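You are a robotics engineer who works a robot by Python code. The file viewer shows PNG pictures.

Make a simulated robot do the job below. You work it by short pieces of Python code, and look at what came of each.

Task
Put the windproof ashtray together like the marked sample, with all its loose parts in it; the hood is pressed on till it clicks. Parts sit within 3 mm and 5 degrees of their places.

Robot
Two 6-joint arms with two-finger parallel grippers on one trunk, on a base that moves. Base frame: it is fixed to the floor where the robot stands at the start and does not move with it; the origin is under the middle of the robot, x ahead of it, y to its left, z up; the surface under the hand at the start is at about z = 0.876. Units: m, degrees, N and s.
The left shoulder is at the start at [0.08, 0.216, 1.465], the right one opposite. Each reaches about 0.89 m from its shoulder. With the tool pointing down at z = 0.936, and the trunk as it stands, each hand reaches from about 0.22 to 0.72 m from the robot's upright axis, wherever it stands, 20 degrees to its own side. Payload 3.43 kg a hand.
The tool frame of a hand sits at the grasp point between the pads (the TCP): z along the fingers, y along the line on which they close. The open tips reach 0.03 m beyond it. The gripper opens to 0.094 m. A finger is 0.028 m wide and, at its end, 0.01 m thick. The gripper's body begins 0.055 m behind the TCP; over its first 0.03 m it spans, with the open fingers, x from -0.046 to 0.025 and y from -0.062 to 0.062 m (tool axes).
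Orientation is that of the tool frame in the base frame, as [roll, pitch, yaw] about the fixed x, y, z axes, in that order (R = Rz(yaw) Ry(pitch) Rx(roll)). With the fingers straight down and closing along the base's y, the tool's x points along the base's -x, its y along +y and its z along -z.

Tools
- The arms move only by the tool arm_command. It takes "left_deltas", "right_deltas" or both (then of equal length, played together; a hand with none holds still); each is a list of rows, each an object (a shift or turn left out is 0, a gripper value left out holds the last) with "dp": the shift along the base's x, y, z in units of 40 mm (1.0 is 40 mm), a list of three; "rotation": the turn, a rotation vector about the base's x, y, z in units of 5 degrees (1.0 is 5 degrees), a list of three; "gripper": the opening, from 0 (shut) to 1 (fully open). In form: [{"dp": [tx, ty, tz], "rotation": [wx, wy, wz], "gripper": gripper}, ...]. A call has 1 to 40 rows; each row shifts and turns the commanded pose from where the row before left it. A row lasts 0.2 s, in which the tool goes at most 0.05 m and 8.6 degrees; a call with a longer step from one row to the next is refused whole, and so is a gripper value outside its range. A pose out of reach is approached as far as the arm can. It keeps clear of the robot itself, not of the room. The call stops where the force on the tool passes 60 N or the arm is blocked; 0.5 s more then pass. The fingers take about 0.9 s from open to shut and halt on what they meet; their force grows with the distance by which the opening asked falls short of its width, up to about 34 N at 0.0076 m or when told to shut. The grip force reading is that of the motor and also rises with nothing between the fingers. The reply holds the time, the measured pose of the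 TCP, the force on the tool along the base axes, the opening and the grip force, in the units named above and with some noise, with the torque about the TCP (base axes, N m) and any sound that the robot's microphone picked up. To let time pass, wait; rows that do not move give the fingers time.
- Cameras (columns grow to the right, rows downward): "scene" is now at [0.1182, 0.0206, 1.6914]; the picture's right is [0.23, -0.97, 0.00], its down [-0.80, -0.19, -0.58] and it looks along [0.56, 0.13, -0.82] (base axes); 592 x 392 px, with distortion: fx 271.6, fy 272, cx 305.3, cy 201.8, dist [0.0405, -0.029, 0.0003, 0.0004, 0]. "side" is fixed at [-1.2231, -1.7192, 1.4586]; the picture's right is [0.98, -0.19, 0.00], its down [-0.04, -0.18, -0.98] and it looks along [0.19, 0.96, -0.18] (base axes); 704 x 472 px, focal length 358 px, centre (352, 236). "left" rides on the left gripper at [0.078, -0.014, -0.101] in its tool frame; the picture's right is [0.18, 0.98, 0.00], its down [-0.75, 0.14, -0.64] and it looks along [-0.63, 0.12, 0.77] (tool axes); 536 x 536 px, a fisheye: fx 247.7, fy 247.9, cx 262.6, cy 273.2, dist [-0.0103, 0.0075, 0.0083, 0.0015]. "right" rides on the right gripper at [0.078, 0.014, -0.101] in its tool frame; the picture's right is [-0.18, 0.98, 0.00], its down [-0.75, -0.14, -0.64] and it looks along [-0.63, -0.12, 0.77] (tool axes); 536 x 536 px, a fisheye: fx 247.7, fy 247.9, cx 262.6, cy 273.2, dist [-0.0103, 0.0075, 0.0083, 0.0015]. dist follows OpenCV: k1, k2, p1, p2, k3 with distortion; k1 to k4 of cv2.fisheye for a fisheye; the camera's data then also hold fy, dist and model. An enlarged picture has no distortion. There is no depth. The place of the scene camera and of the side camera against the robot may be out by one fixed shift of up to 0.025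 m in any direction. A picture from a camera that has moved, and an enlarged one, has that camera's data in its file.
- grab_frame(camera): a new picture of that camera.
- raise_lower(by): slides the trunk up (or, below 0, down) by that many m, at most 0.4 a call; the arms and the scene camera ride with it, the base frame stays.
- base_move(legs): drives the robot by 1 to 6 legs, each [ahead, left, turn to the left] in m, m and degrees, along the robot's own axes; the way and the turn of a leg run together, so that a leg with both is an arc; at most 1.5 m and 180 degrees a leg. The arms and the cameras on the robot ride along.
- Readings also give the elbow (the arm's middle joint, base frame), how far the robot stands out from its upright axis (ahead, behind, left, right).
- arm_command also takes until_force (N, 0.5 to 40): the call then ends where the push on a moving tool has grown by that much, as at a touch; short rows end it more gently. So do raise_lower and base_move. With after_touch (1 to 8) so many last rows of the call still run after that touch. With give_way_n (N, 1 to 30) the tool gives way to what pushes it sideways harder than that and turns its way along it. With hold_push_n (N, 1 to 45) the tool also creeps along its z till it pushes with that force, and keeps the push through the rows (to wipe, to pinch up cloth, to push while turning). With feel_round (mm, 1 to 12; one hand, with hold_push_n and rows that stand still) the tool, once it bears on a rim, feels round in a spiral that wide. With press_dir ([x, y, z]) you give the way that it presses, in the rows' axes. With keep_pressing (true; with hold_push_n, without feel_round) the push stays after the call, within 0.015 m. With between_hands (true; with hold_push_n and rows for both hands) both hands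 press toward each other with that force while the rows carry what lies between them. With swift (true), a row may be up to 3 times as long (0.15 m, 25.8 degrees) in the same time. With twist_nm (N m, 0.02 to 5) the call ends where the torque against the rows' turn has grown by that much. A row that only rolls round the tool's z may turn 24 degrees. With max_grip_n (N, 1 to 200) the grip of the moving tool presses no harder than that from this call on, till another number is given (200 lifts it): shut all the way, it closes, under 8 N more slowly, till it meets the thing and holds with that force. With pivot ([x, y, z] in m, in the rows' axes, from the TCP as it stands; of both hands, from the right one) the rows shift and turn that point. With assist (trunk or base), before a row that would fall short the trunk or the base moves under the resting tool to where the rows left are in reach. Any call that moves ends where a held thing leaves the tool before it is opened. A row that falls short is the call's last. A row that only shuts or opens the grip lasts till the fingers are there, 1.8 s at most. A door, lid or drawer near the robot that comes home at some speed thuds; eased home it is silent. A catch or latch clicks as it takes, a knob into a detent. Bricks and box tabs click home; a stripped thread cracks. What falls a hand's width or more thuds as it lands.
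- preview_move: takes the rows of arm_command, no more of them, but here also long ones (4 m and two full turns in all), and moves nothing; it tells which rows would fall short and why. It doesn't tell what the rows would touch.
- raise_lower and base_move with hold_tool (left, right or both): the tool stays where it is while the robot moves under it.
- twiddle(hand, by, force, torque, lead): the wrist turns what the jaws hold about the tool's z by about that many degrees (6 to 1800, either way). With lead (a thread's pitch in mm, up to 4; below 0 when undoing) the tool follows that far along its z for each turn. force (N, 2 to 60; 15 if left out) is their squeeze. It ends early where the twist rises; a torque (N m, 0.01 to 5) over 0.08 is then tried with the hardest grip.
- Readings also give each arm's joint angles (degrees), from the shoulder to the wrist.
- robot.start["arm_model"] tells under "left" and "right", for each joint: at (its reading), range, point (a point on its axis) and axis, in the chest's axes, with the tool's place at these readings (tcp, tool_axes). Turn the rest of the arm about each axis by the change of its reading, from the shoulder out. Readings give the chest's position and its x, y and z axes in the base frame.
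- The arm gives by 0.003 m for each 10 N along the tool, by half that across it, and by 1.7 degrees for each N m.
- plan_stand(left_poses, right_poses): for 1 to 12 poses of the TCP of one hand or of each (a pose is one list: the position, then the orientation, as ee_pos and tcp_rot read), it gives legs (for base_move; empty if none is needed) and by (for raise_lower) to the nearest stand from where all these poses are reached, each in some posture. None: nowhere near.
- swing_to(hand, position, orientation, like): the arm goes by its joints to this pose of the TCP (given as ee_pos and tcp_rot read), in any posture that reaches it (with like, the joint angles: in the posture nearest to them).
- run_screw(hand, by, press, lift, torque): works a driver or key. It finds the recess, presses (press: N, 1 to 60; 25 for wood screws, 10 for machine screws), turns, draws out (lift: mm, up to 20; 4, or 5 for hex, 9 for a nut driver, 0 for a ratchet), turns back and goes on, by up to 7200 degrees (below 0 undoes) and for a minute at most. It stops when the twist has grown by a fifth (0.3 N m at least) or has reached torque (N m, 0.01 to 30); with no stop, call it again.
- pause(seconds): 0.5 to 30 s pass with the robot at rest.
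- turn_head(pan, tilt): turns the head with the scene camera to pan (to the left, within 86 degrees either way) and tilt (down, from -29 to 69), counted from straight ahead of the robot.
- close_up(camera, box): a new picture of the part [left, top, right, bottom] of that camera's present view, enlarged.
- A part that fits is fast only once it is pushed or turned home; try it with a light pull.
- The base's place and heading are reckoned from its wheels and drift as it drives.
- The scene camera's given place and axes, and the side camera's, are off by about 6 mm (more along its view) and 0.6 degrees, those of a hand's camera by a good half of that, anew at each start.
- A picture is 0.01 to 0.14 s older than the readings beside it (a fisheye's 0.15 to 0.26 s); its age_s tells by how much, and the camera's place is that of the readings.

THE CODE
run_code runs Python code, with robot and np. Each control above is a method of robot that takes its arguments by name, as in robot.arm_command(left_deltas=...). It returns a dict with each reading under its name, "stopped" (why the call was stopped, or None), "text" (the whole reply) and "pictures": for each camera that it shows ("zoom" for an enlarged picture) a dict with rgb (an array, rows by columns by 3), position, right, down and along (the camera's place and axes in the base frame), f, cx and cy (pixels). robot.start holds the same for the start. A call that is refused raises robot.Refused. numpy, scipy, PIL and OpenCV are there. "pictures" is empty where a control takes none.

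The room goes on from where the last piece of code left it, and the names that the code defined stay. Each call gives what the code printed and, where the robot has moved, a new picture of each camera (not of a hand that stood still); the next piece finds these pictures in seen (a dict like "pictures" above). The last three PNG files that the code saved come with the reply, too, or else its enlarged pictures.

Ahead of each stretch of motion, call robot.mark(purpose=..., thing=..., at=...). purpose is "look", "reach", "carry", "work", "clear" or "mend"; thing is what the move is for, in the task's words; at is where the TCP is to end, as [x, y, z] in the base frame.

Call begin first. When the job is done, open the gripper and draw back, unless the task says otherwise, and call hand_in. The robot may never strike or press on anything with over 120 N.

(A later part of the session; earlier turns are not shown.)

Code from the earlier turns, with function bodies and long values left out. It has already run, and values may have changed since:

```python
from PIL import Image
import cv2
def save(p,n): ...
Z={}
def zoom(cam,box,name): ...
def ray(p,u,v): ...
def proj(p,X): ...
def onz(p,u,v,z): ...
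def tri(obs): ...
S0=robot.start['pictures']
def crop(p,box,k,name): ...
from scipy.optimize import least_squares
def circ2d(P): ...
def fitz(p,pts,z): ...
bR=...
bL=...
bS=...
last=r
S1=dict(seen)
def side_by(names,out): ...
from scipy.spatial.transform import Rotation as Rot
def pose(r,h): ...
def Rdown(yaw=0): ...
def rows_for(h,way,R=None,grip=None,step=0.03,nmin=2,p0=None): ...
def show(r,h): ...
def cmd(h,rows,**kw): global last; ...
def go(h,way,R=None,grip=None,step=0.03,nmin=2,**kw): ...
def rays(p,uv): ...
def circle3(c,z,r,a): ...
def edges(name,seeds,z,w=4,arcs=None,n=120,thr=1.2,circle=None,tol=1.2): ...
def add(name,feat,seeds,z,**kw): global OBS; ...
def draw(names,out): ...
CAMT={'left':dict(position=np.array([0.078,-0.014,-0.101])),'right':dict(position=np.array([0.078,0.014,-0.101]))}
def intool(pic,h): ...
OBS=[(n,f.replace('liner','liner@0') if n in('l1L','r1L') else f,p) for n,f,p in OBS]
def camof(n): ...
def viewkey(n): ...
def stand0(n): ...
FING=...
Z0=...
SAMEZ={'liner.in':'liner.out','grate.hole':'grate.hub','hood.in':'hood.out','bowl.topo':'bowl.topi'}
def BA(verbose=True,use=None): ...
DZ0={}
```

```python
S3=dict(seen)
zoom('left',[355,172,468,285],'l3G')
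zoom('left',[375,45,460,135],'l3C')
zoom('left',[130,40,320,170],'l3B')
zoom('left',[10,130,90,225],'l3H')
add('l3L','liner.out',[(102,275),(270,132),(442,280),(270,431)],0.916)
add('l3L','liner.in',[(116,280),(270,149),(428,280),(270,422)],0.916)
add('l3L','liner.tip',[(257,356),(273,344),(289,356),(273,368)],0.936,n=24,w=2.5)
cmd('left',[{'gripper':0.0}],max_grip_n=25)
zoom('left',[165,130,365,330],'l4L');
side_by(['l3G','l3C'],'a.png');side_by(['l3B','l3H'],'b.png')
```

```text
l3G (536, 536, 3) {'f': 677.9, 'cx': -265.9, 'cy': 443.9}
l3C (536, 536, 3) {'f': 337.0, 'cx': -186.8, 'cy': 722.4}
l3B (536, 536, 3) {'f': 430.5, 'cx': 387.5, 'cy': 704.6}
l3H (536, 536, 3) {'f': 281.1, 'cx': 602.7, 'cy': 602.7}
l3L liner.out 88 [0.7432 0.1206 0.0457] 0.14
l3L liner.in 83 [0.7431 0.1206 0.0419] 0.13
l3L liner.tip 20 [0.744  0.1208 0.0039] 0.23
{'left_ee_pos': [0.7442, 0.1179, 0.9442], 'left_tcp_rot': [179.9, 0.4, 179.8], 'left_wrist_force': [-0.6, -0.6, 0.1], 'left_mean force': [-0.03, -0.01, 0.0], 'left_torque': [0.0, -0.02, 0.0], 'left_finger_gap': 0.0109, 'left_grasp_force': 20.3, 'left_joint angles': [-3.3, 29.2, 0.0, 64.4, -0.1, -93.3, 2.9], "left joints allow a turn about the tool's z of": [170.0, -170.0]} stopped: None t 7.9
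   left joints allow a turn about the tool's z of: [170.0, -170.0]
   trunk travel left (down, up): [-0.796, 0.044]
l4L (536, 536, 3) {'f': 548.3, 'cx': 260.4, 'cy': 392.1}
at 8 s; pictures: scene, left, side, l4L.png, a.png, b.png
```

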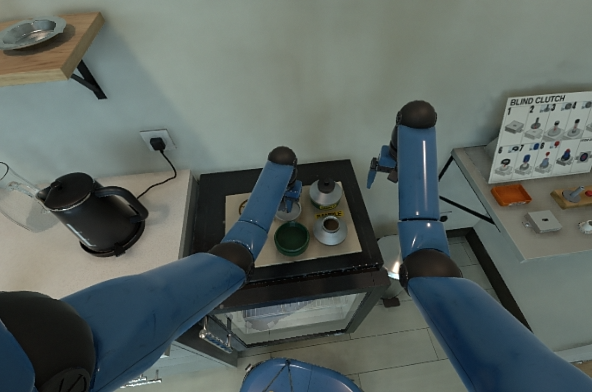

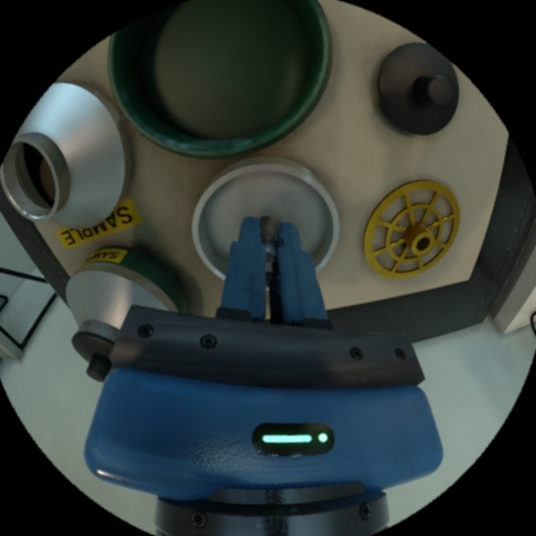

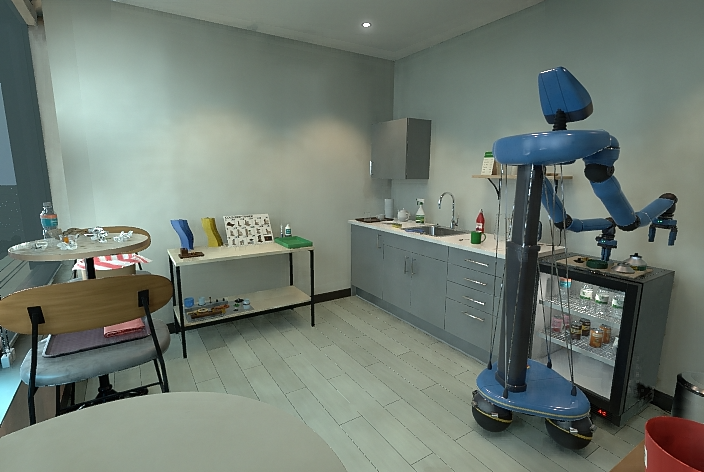

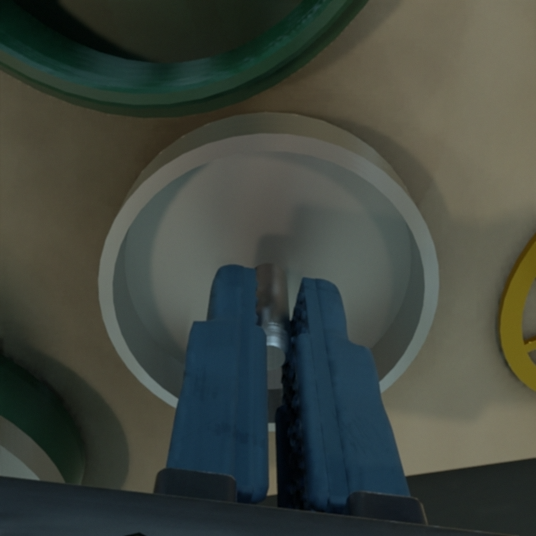

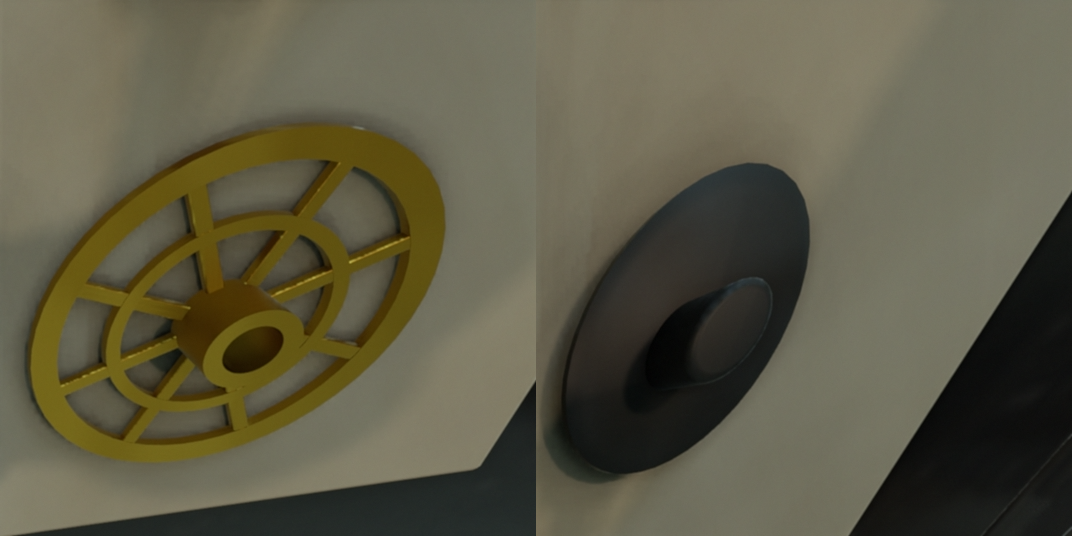

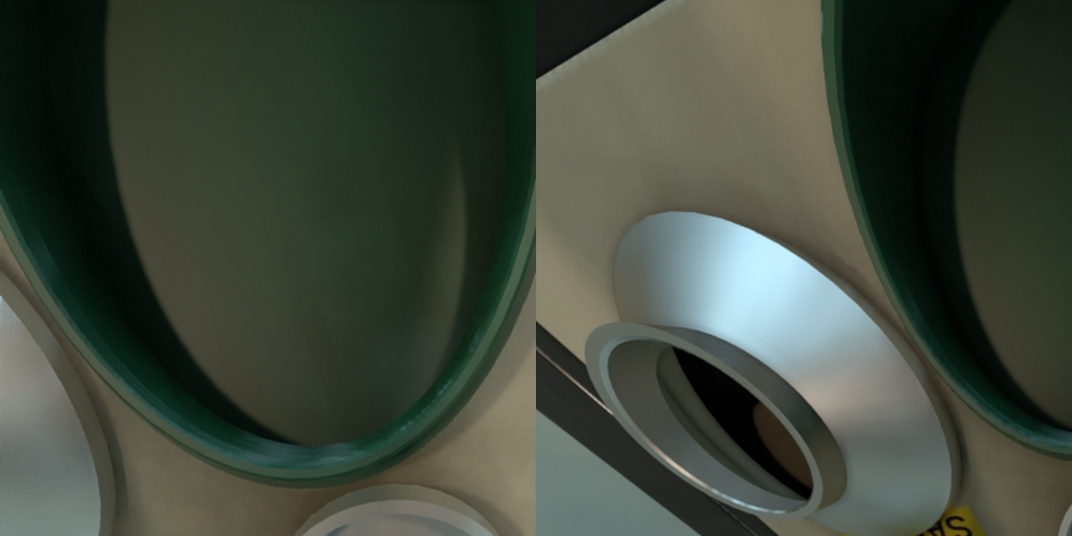

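```python
add('l3G','grate.out',[(445,215),(405,320),(300,416),(150,463),(60,435),(420,158)],0.899,arcs=[(-45,150)])
add('l3G','grate.hub',[(203,366),(228,327),(272,308),(304,333),(275,375),(232,391)],0.912,n=40)
add('l3G','grate.hole',[(222,360),(240,335),(265,326),(283,339),(265,365),(240,374)],0.912,n=40)
add('l3C','cap.out',[(215,163),(273,230),(245,330),(170,428),(90,474),(150,190)],0.903,arcs=[(30,200)])
SOL=BA(0)
def cor(p,cam,s0=False,view=None):
    A=np.array([p['right'],p['down'],p['along']]).T; m=SOL[cam]; v=SOL.get(view,np.zeros(6))
    o=p['position']+A@m[:3]+v[:3]; R=Rot.from_rotvec(A@m[3:]+v[3:]).as_matrix()
    if s0: s=SOL['stand0']; Rs=Rot.from_rotvec(s[3:]).as_matrix(); o=Rs@o+s[:3]; R=Rs@R
    q=dict(p); q['position']=o
    for k in('right','down','along'): q[k]=R@p[k]
    return q
def C(n): return cor(Z[n],camof(n),stand0(n) and n[0]!='d',viewkey(n))
def top(p,c,z,half=0.065,k=4000,circles=(),gain=1.0):
    n=int(2*half*k); g=(np.arange(n)-n/2)/k
    X=np.stack([c[0]-g[:,None]+0*g[None],c[1]-g[None]+0*g[:,None],np.full((n,n),z)],-1).reshape(-1,3)
    U=proj(p,X).reshape(n,n,2).astype(np.float32); im=cv2.remap(p['rgb'],U[...,0],U[...,1],cv2.INTER_CUBIC)
    im=np.clip(im*gain,0,255).astype(np.uint8)
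    for r_ in circles:
        for a in np.linspace(0,2*np.pi,48,endpoint=False): cv2.circle(im,(int(round(n/2+r_*k*np.cos(a))),int(round(n/2+r_*k*np.sin(a)))),1,(255,0,0),-1)
    cv2.circle(im,(n//2,n//2),2,(255,0,0),-1); return im
print({k:v for k,v in SOL.items() if not(isinstance(k,tuple) and len(k)==4)})
for z in (0.92,0.923,0.926): print(z,fitz(C('rA'),bR,z)[0],fitz(C('lB'),bL,z)[0],fitz(C('sB'),bS,z)[0])
c=(0.643,0.074)
side_by([top(C(n),c,0.923,circles=[0.052],gain=1.8) for n in('l1B','l2B','l3B')],'a.png')
side_by([top(C(n),c,0.923,circles=[0.052],gain=1.8) for n in('rA','r2L','s2B')],'b.png')
```

```text
l3G grate.out 66 [0.7269 0.236  0.0453] 0.18
l3G grate.hub 26 [0.7267 0.2355 0.0104] 0.13
l3G grate.hole 40 [0.7267 0.2355 0.0063] 0.13
l3C cap.out 56 [0.6293 0.1914 0.0288] 0.19
{'left': array([-0.0028, -0.0015, -0.0035, -0.0016, -0.0044,  0.0071]), 'right': array([ 0.002 , -0.0006,  0.0081, -0.0057, -0.0026, -0.0063]), 'scene': array([0.0088, 0.0053, 0.013 , 0.0014, 0.0047, 0.0021]), 'side': array([ 0., -0., -0.,  0.,  0.,  0.]), 'stand0': array([ 0.0032, -0.0005,  0.0001,  0.0002,  0.0003,  0.0005]), 'fing': array([0.0133, 0.0013, 0.0299]), ('c', 'liner@0'): array([0.7804, 0.1303, 0.    ]), ('r', 'liner.out'): array([0.0473]), ('z', 'liner.out'): array([0.9128]), ('r', 'liner.in'): array([0.0435]), ('r', 'liner.tip'): array([0.004]), ('z', 'liner.tip'): array([0.9347]), ('c', 'liner'): array([ 0.7439,  0.1176, -0.    ]), ('c', 'grate'): array([ 0.7286,  0.2387, -0.    ]), ('r', 'grate.out'): array([0.0473]), ('z', 'grate.out'): array([0.894]), ('r', 'grate.hub'): array([0.0109]), ('z', 'grate.hub'): array([0.907]), ('r', 'grate.hole'): array([0.0066]), ('c', 'cap'): array([ 0.6269,  0.1909, -0.    ]), ('r', 'cap.out'): array([0.0297]), ('z', 'cap.out'): array([0.9009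])}
0.92 [0.6429 0.0762 0.0488] [0.6471 0.066  0.0487] [0.6462 0.0741 0.0485]
0.923 [0.642  0.0744 0.0482] [0.6442 0.0704 0.0479] [0.6441 0.0738 0.0483]
0.926 [0.6412 0.0726 0.0477] [0.6413 0.0748 0.0471] [0.6421 0.0736 0.0481]
at 8 s; pictures: a.png, b.png
```

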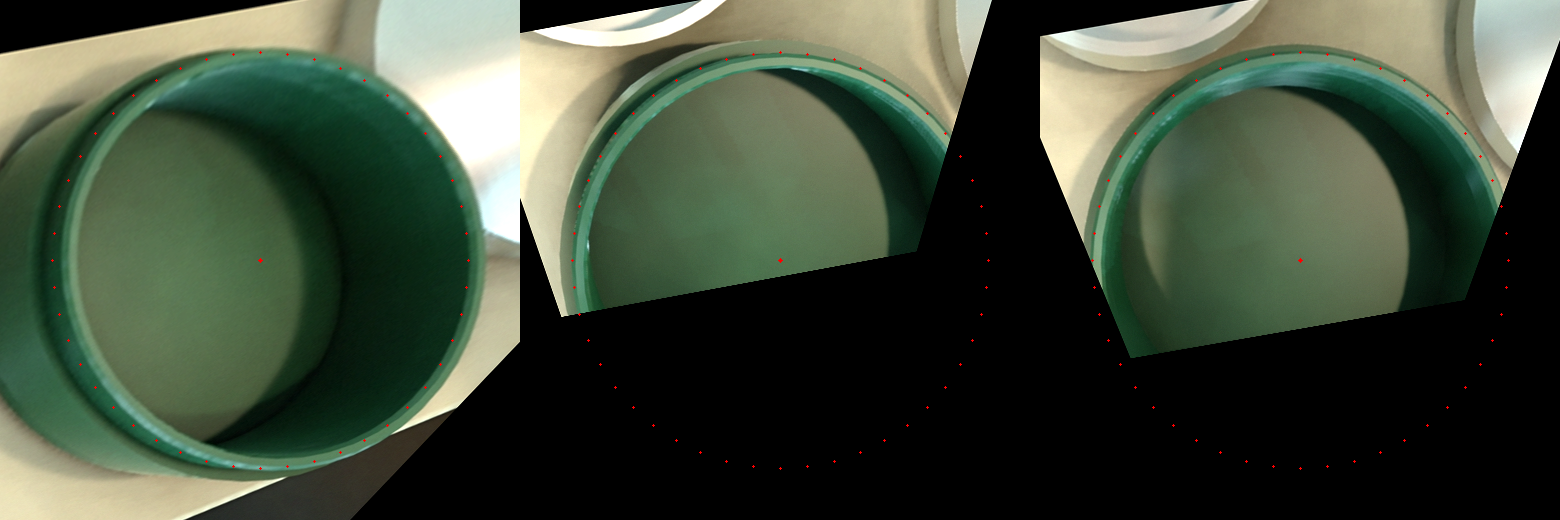

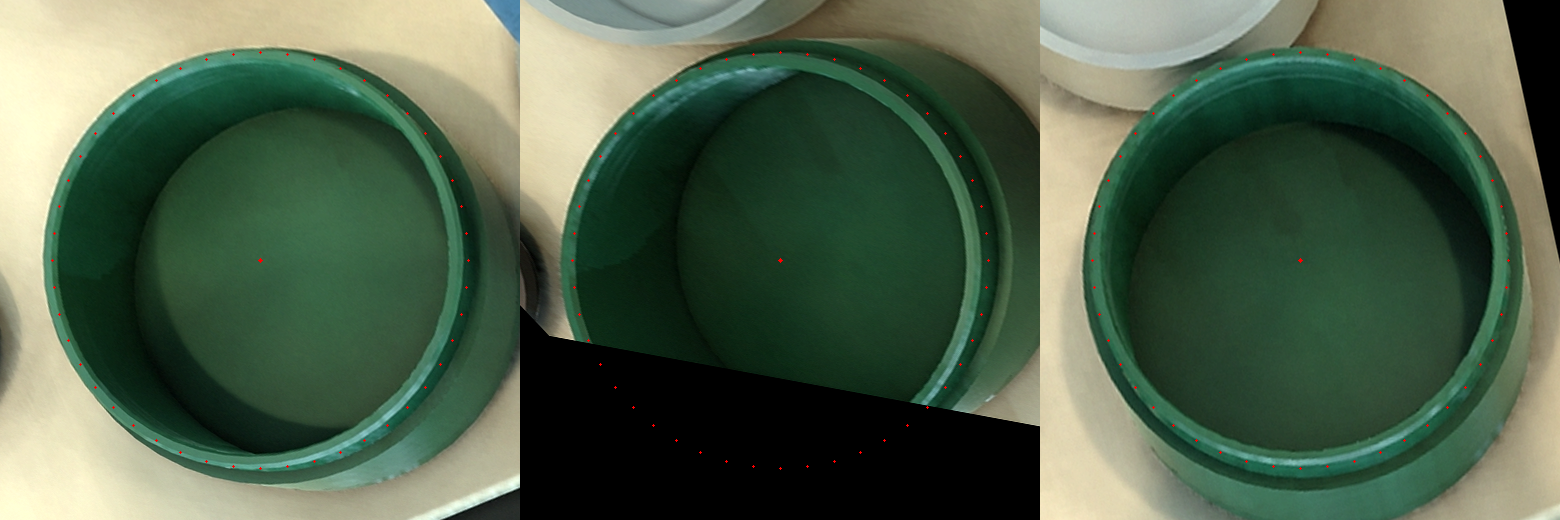

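```python
def addc(n,feat,c,z,r_,**kw):
    a=np.linspace(0,2*np.pi,36); U=proj(C(n),circle3(c,z,r_,a)); U=U[(abs(U-268)<400).all(1)]
    return add(n,feat,U,z,**kw)
c=(0.642,0.0737)
side_by([top(C(n),c,0.9255,circles=[0.0485,0.051],gain=1.8) for n in('l1B','l2B','l3B')],'a.png')
side_by([top(C(n),c,0.9255,circles=[0.0485,0.051],gain=1.8) for n in('rA','r2L','lB')],'b.png')
def polar(p,c,z,r0=0.044,r1=0.059,k=12000,gain=1.8,marks=()):
    a=np.radians(np.arange(0,360,0.25)); rr=np.arange(r1,r0,-1/k)
    X=np.stack([c[0]+rr[:,None]*np.cos(a),c[1]+rr[:,None]*np.sin(a),np.full((len(rr),len(a)),z)],-1)
    U=proj(p,X.reshape(-1,3)).reshape(len(rr),len(a),2).astype(np.float32)
    im=np.clip(cv2.remap(p['rgb'],U[...,0],U[...,1],cv2.INTER_CUBIC)*gain,0,255).astype(np.uint8)
    for m in marks: im[int(round((r1-m)*k)),::8]=(255,0,0)
    im[-1]=255
    return im
Image.fromarray(np.vstack([polar(C(n),c,0.9255,marks=[0.0485,0.051]) for n in('l1B','l2B','l3B','l4L','rA','r2L')])).save('c.png')
```

```text
at 8 s; pictures: a.png, b.png, c.png
```

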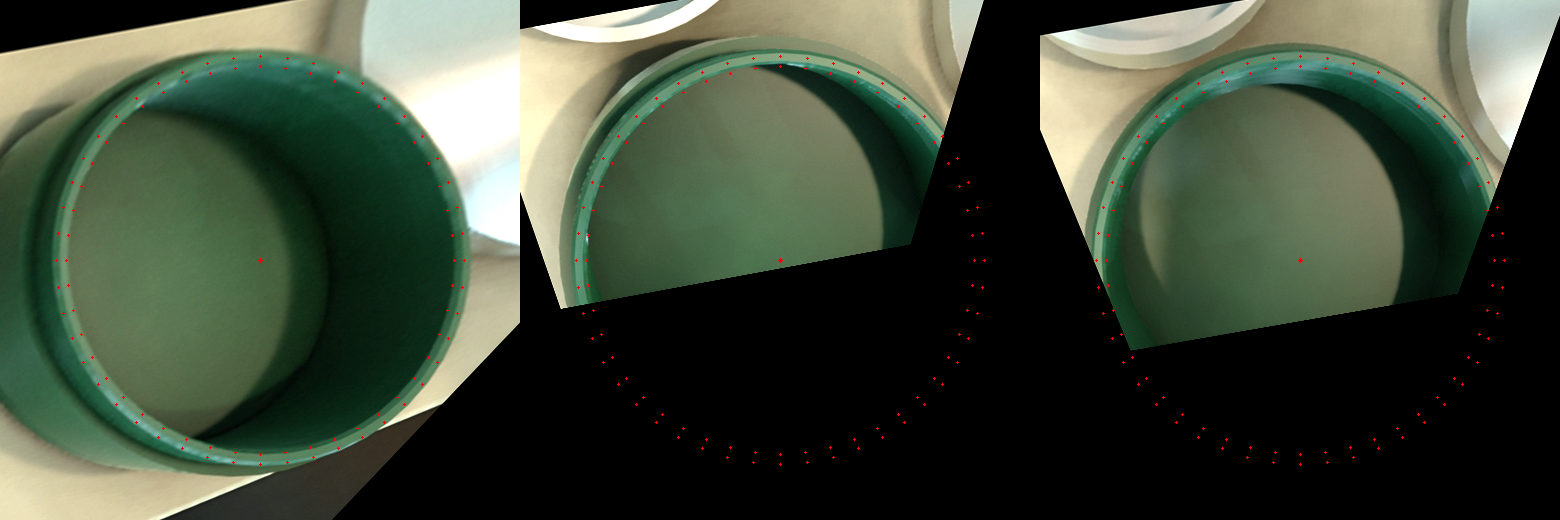

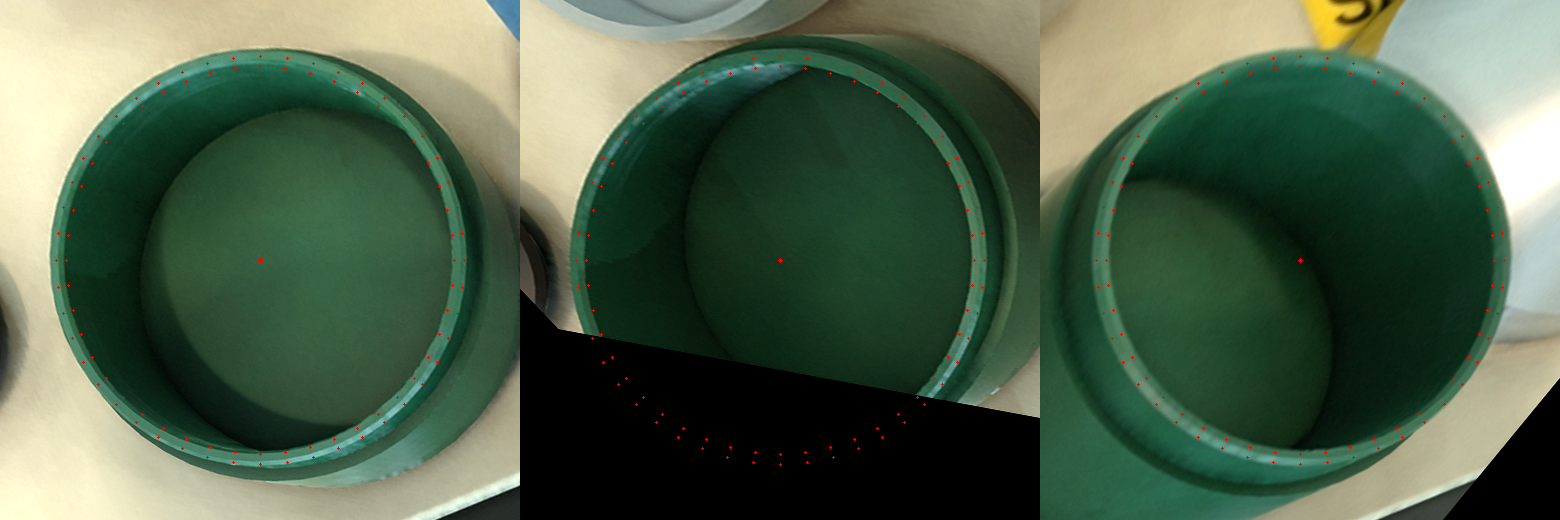

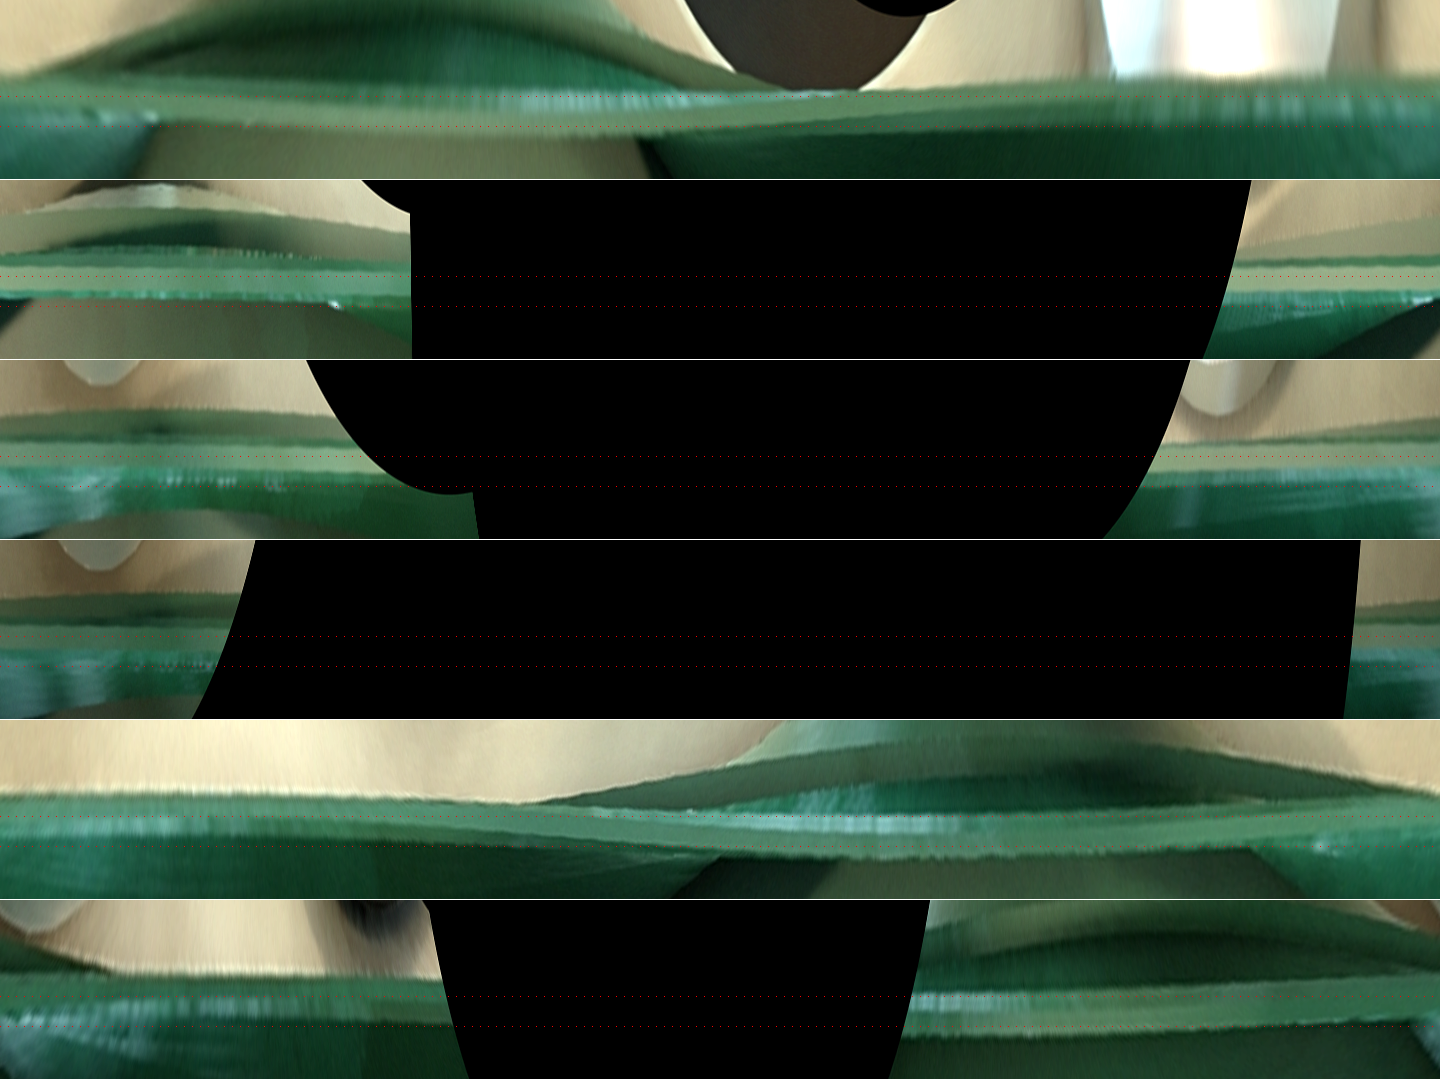

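```python
robot.mark(purpose='carry',thing='ashtray liner',at=[0.6435,0.0742,0.948])
go('left',[[0.7442,0.1179,1.000],[0.6437,0.0742,0.998],[0.6437,0.0742,0.985]],Rdown(),step=0.028);
zoom('left',[165,115,365,315],'l5L');
zoom('right',[410,30,475,95],'r5B'); zoom('side',[572,238,622,272],'d5'); side_by(['r5B','d5'],'a.png')
```

```text
{'left_ee_pos': [0.6432, 0.0758, 0.9835], 'left_tcp_rot': [-179.9, 0.0, 179.7], 'left_wrist_force': [-0.2, 0.2, -0.8], 'left_torque': [0.0, -0.01, 0.02], 'left_finger_gap': 0.0109, 'left_grasp_force': 20.6, 'left_joint angles': [-9.6, 13.6, 0.0, 95.5, 0.1, -109.1, 9.2], "left joints allow a turn about the tool's z of": [180.0, -160.0]} stopped: None t 10.0
   left joints allow a turn about the tool's z of: [180.0, -160.0]
   trunk travel left (down, up): [-0.796, 0.044]
l5L (536, 536, 3) {'f': 531.1, 'cx': 260.5, 'cy': 432.1}
r5B (536, 536, 3) {'f': 415.9, 'cx': -356.1, 'cy': 891.7}
d5 (472, 704, 3) {'f': 4977.1, 'cx': -3049.2, 'cy': -27.8}
at 10 s; pictures: scene, left, side, r5B.png, d5.png, a.png
```

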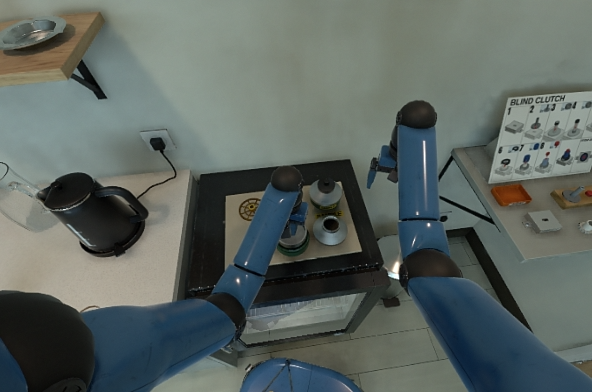

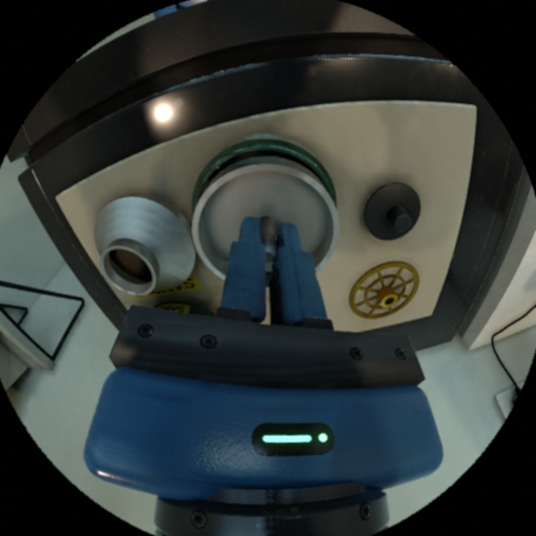

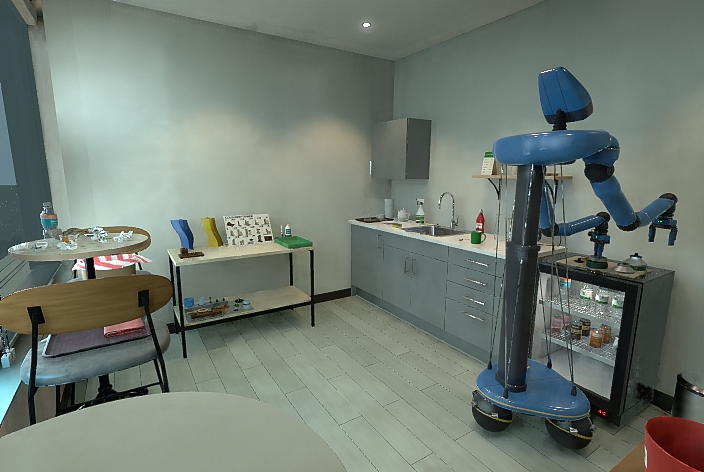

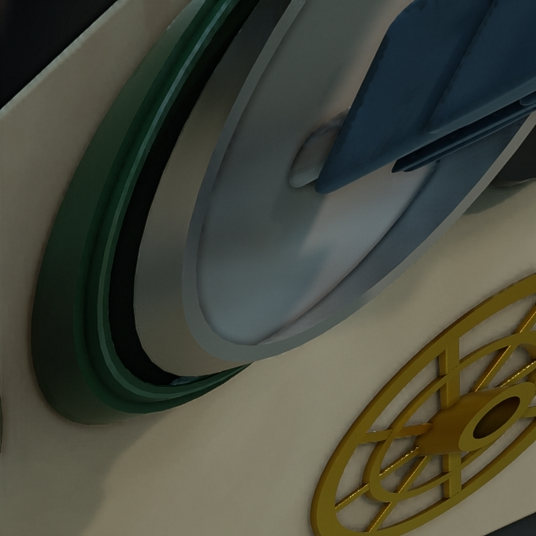

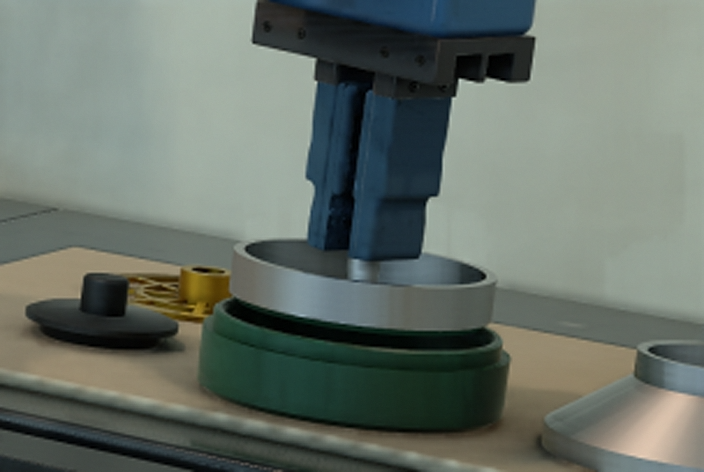

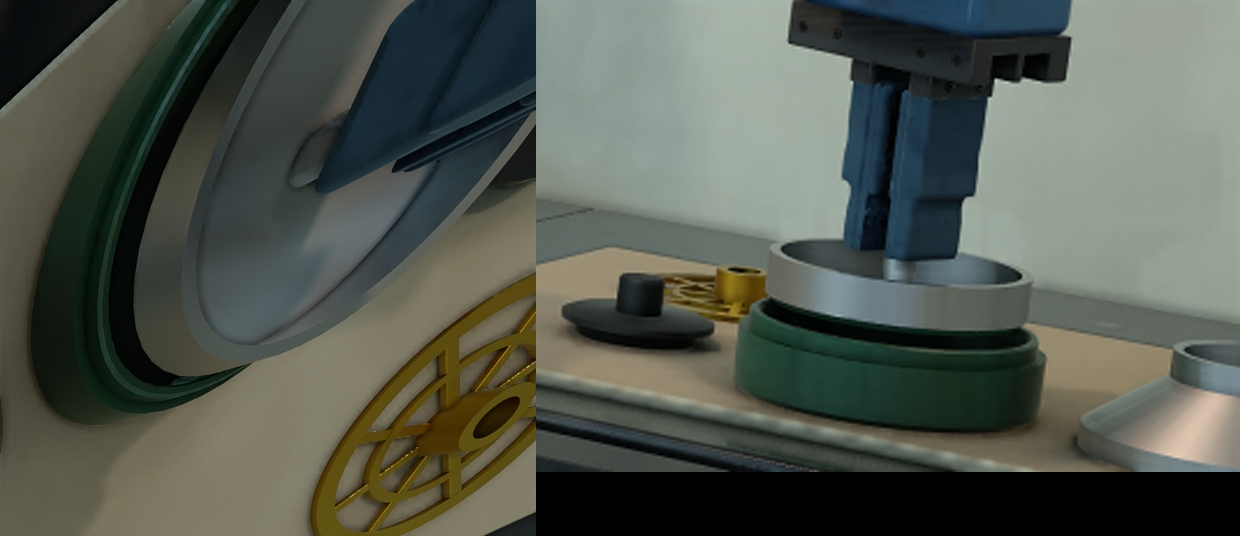

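```python
P5=last; p5,_=pose(last,'left'); dz=0.9835-0.9442
DZ0['liner@5']=dz
addc('l5L','liner@5.out',p5,0.9128+dz,0.0473,w=5); addc('l5L','liner@5.in',p5,0.9128+dz,0.0435,w=5)
addc('r5B','liner@5.out',p5,0.9128+dz,0.0473,w=5); addc('r5B','liner@5.in',p5,0.9128+dz,0.0435,w=5)
zoom('left',[340,245,428,333],'l5G'); zoom('left',[355,175,428,248],'l5C'); zoom('left',[88,190,203,305],'l5H')
g=SOL[('c','grate')]
addc('l5G','grate.out',g,0.894,0.0473,arcs=[(-30,150)],w=6); addc('l5G','grate.hole',g,0.907,0.0066,n=40,w=6) if False else None
def addc(nm,feat,c,z,r_,**kw):
    a=np.linspace(0,2*np.pi,36); U=proj(C(nm),circle3(c,z,r_,a)); U=U[(abs(U-268)<400).all(1)]
    return add(nm,feat,U,z,**kw)
addc('l5G','grate.hole',g,0.907,0.0066,n=40,w=6); addc('r5B','grate.hole',g,0.907,0.0066,n=40,w=4)
addc('l5C','cap.out',SOL[('c','cap')],0.9009,0.0297,arcs=[(-20,150)],w=7)
SOL=BA(1)
c=(0.6435,0.0742)
Image.fromarray(np.vstack([polar(C(n),c,0.9255,marks=[0.0485,0.0505]) for n in('l5L','l2B','l3B','r5B','l1B')])).save('c.png')
draw(['l5L','r5B','l5G'],'a.png'); side_by(['l5C','l5H'],'b.png')
```

```text
l5L liner@5.out 89 [0.6445 0.0775 0.0468] 0.25
l5L liner@5.in 86 [0.6445 0.0776 0.043 ] 0.23
r5B liner@5.out 55 [0.6362 0.0858 0.0491] 0.45
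r5B liner@5.in 57 [0.6362 0.0859 0.0452] 0.43
l5G (536, 536, 3) {'f': 1100.2, 'cx': -356.4, 'cy': 181.1}
l5C (536, 536, 3) {'f': 1183.6, 'cx': -465.9, 'cy': 628.5}
l5H (536, 536, 3) {'f': 824.5, 'cx': 738.8, 'cy': 379.4}
l5G grate.out 61 [0.7258 0.239  0.0465] 0.13
l5G grate.hole 9 [0.7276 0.2419 0.007 ] 0.39
r5B grate.hole 40 [0.7245 0.2533 0.0068] 0.2
l5C cap.out 57 [0.6265 0.1914 0.0292] 0.16
left [-0.0024 -0.0013 -0.0036 -0.0002 -0.007   0.0069] +- [0.3 0.5 2.2 0.9 1.4 1.6]
right [ 0.0024 -0.0029  0.0075 -0.006  -0.0043 -0.0025] +- [0.8 0.9 2.2 1.1 1.6 1.8]
scene [0.0058 0.005  0.0166 0.0005 0.0075 0.0054] +- [1.6 1.  2.7 1.4 2.  2.2]
side [ 0.  0.  0. -0.  0. -0.] +- [15.  15.  22.5 10.  10.  10. ]
stand0 [ 0.0046 -0.0035  0.0007 -0.0023  0.0006  0.0044] +- [1.2 2.7 0.4 0.9 0.7 3.9]
fing [0.0133 0.0013 0.0299] +- [0.3 0.5 0.6]
('c', 'liner@0') [ 0.7787  0.1298 -0.    ] +- [1.2 0.4 0. ]
('r', 'liner.out') [0.0471] +- [0.1]
('z', 'liner.out') [0.914] +- [2.]
('r', 'liner.in') [0.0432] +- [0.1]
('r', 'liner.tip') [0.004] +- [0.]
('z', 'liner.tip') [0.9357] +- [2.]
('c', 'liner') [0.7435 0.1178 0.    ] +- [1.2 0.3 0. ]
('c', 'grate') [ 0.7278  0.2378 -0.    ] +- [1.2 0.4 0. ]
('r', 'grate.out') [0.0471] +- [0.1]
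('z', 'grate.out') [0.8948] +- [2.]
('r', 'grate.hub') [0.0109] +- [0.]
('z', 'grate.hub') [0.9084] +- [2.]
('r', 'grate.hole') [0.0066] +- [0.]
('c', 'cap') [ 0.6266  0.1906 -0.    ] +- [1.2 0.4 0. ]
('r', 'cap.out') [0.0297] +- [0.1]
('z', 'cap.out') [0.9011] +- [2.]
('c', 'liner@5') [0.6427 0.0747 0.0396] +- [1.2 0.4 0.2]
cost 695.62169564791 [('s1A', 'grate.hole', 0.22), ('rB', 'grate.hole', 0.28), ('l3G', 'grate.hole', 0.28), ('l5G', 'grate.out', 0.31), ('l5G', 'grate.hole', 2.34)]
at 10 s; pictures: c.png, a.png, b.png
```

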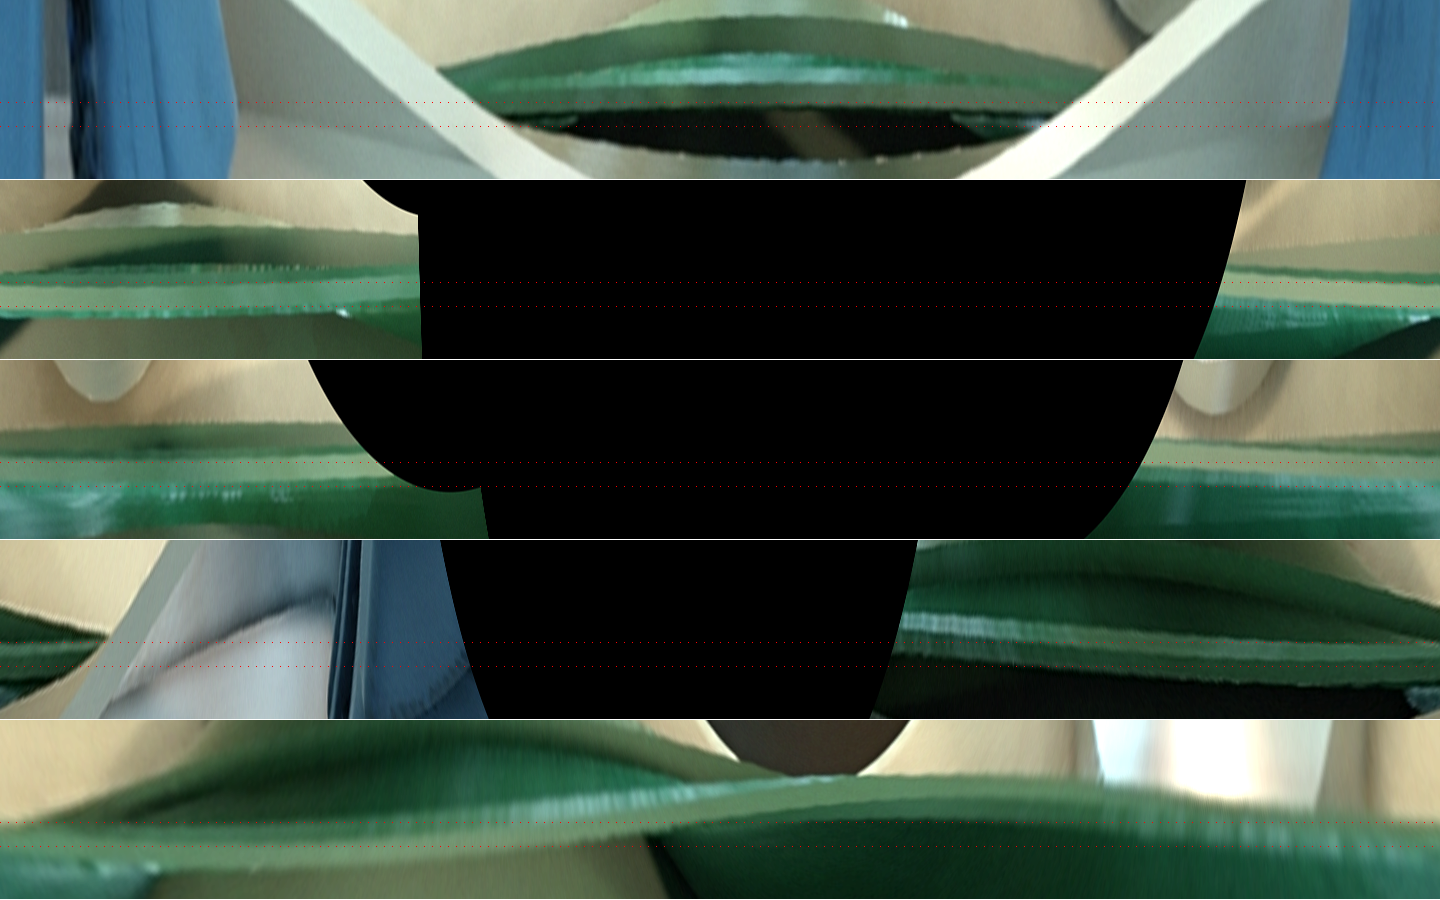

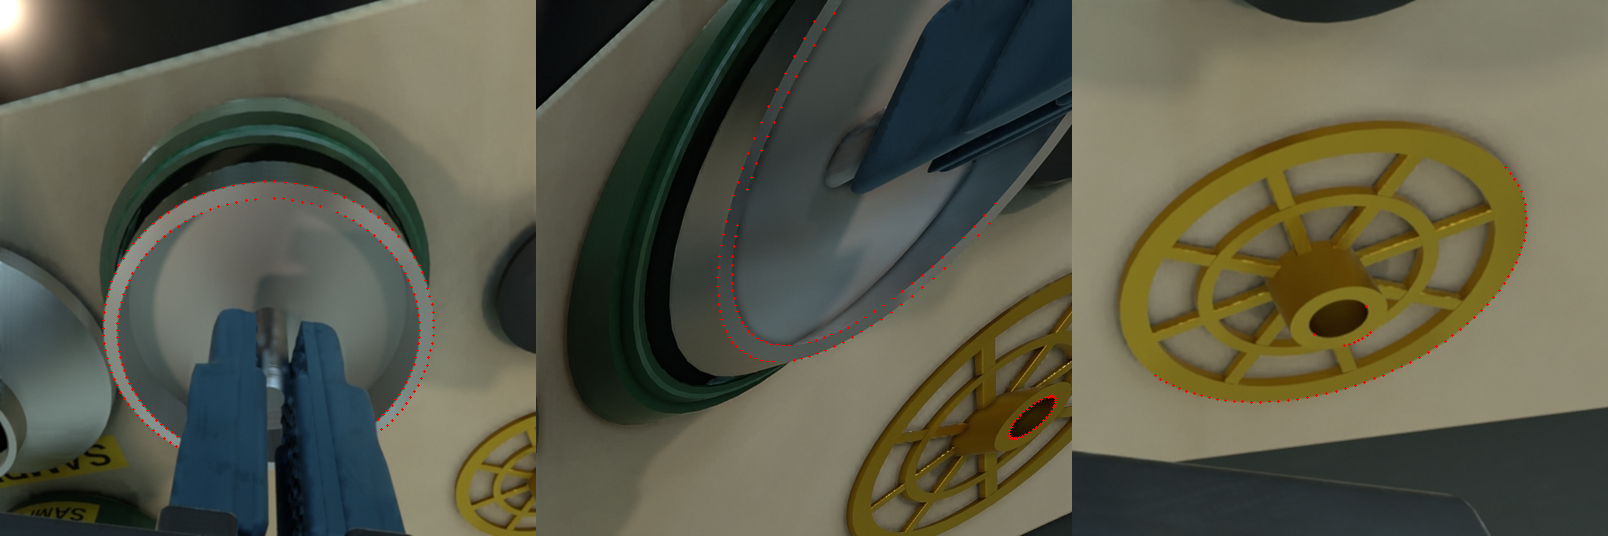

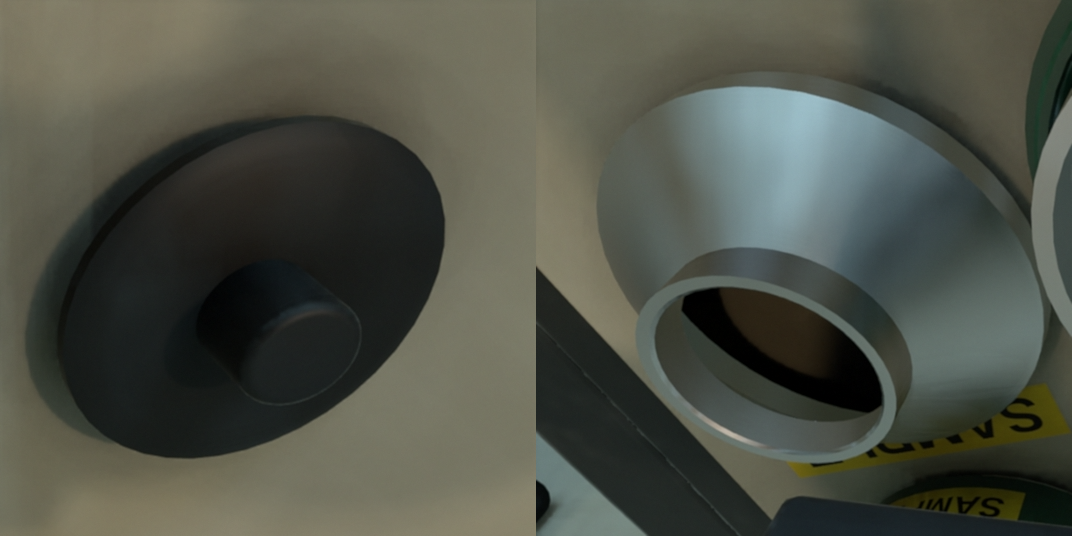

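```python
add('l5G','grate.hole',[(238,322),(255,303),(280,299),(296,312),(280,332),(255,337)],0.912,n=40,w=3)
Z0['hood.out']=0.935
add('l5H','hood.out',[(100,330),(130,287),(190,276),(290,306),(350,365),(358,420),(320,456),(250,460),(160,421)],0.935,w=3)
add('l3H','hood.out',[(49,355),(85,322),(160,337),(240,400),(285,480),(255,516),(170,490),(90,425)],0.935,w=3)
add('rC','hood.out',[(150,375),(180,300),(270,251),(330,264),(175,431),(240,455),(300,441)],0.935,w=3)
add('r1L','hood.out',[(14,385),(40,327),(92,301),(121,335),(105,390),(50,431)],0.935,w=3)
SOL=BA(1)
c=(0.6435,0.0742)
Image.fromarray(np.vstack([polar(C(n),c,0.9255,marks=[0.0485,0.0505]) for n in('l5L','l2B','l3B','r5B','l1B')])).save('c.png')
draw(['l5H','l3H','rC','r1L'],'a.png')
```

```text
l5G grate.hole 40 [0.7211 0.2338 0.0063] 0.09
l5H hood.out 116 [ 0.709  -0.034   0.0285] 0.16
l3H hood.out 43 [ 0.7086 -0.034   0.0282] 0.65
rC hood.out 86 [ 0.7022 -0.0359  0.0296] 0.16
r1L hood.out 71 [ 0.7019 -0.0358  0.0316] 0.6
left [-0.0029 -0.0011 -0.0045  0.0002 -0.0033  0.003 ] +- [0.3 0.5 2.2 0.9 1.4 1.5]
right [ 0.0041 -0.0058  0.0086 -0.0097  0.0002 -0.002 ] +- [0.8 0.9 2.2 1.1 1.5 1.7]
scene [0.0083 0.0055 0.022  0.0013 0.0043 0.0021] +- [1.5 1.  2.6 1.4 2.  2.1]
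side [-0.  0. -0.  0. -0.  0.] +- [15.  15.  22.5 10.  10.  10. ]
stand0 [ 0.0059 -0.009   0.0014 -0.0023 -0.0017  0.0058] +- [0.9 1.4 0.4 0.8 0.7 1.6]
fing [0.0134 0.0015 0.0298] +- [0.3 0.5 0.6]
('c', 'liner@0') [ 0.7773  0.1297 -0.    ] +- [1.2 0.4 0. ]
('r', 'liner.out') [0.0467] +- [0.1]
('z', 'liner.out') [0.9158] +- [2.]
('r', 'liner.in') [0.0429] +- [0.1]
('r', 'liner.tip') [0.004] +- [0.]
('z', 'liner.tip') [0.9375] +- [2.]
('c', 'liner') [0.7426 0.1174 0.    ] +- [1.2 0.3 0. ]
('c', 'grate') [ 0.7265  0.2368 -0.    ] +- [1.2 0.4 0. ]
('r', 'grate.out') [0.0468] +- [0.1]
('z', 'grate.out') [0.8966] +- [2.]
('r', 'grate.hub') [0.0108] +- [0.]
('z', 'grate.hub') [0.9095] +- [2.]
('r', 'grate.hole') [0.0065] +- [0.]
('c', 'cap') [ 0.6259  0.1894 -0.    ] +- [1.2 0.4 0. ]
('r', 'cap.out') [0.0295] +- [0.1]
('z', 'cap.out') [0.903] +- [2.]
('c', 'liner@5') [0.6419 0.0744 0.0402] +- [1.2 0.4 0.1]
('c', 'hood') [ 0.7064 -0.038   0.    ] +- [1.2 0.5 0. ]
('r', 'hood.out') [0.029] +- [0.1]
('z', 'hood.out') [0.9384] +- [2.]
cost 903.1815192241864 [('r1L', 'liner@0.out', 0.32), ('rB', 'grate.hole', 0.28), ('l5H', 'hood.out', 0.21), ('l3H', 'hood.out', 0.47), ('r1L', 'hood.out', 0.74)]
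at 10 s; pictures: c.png
```

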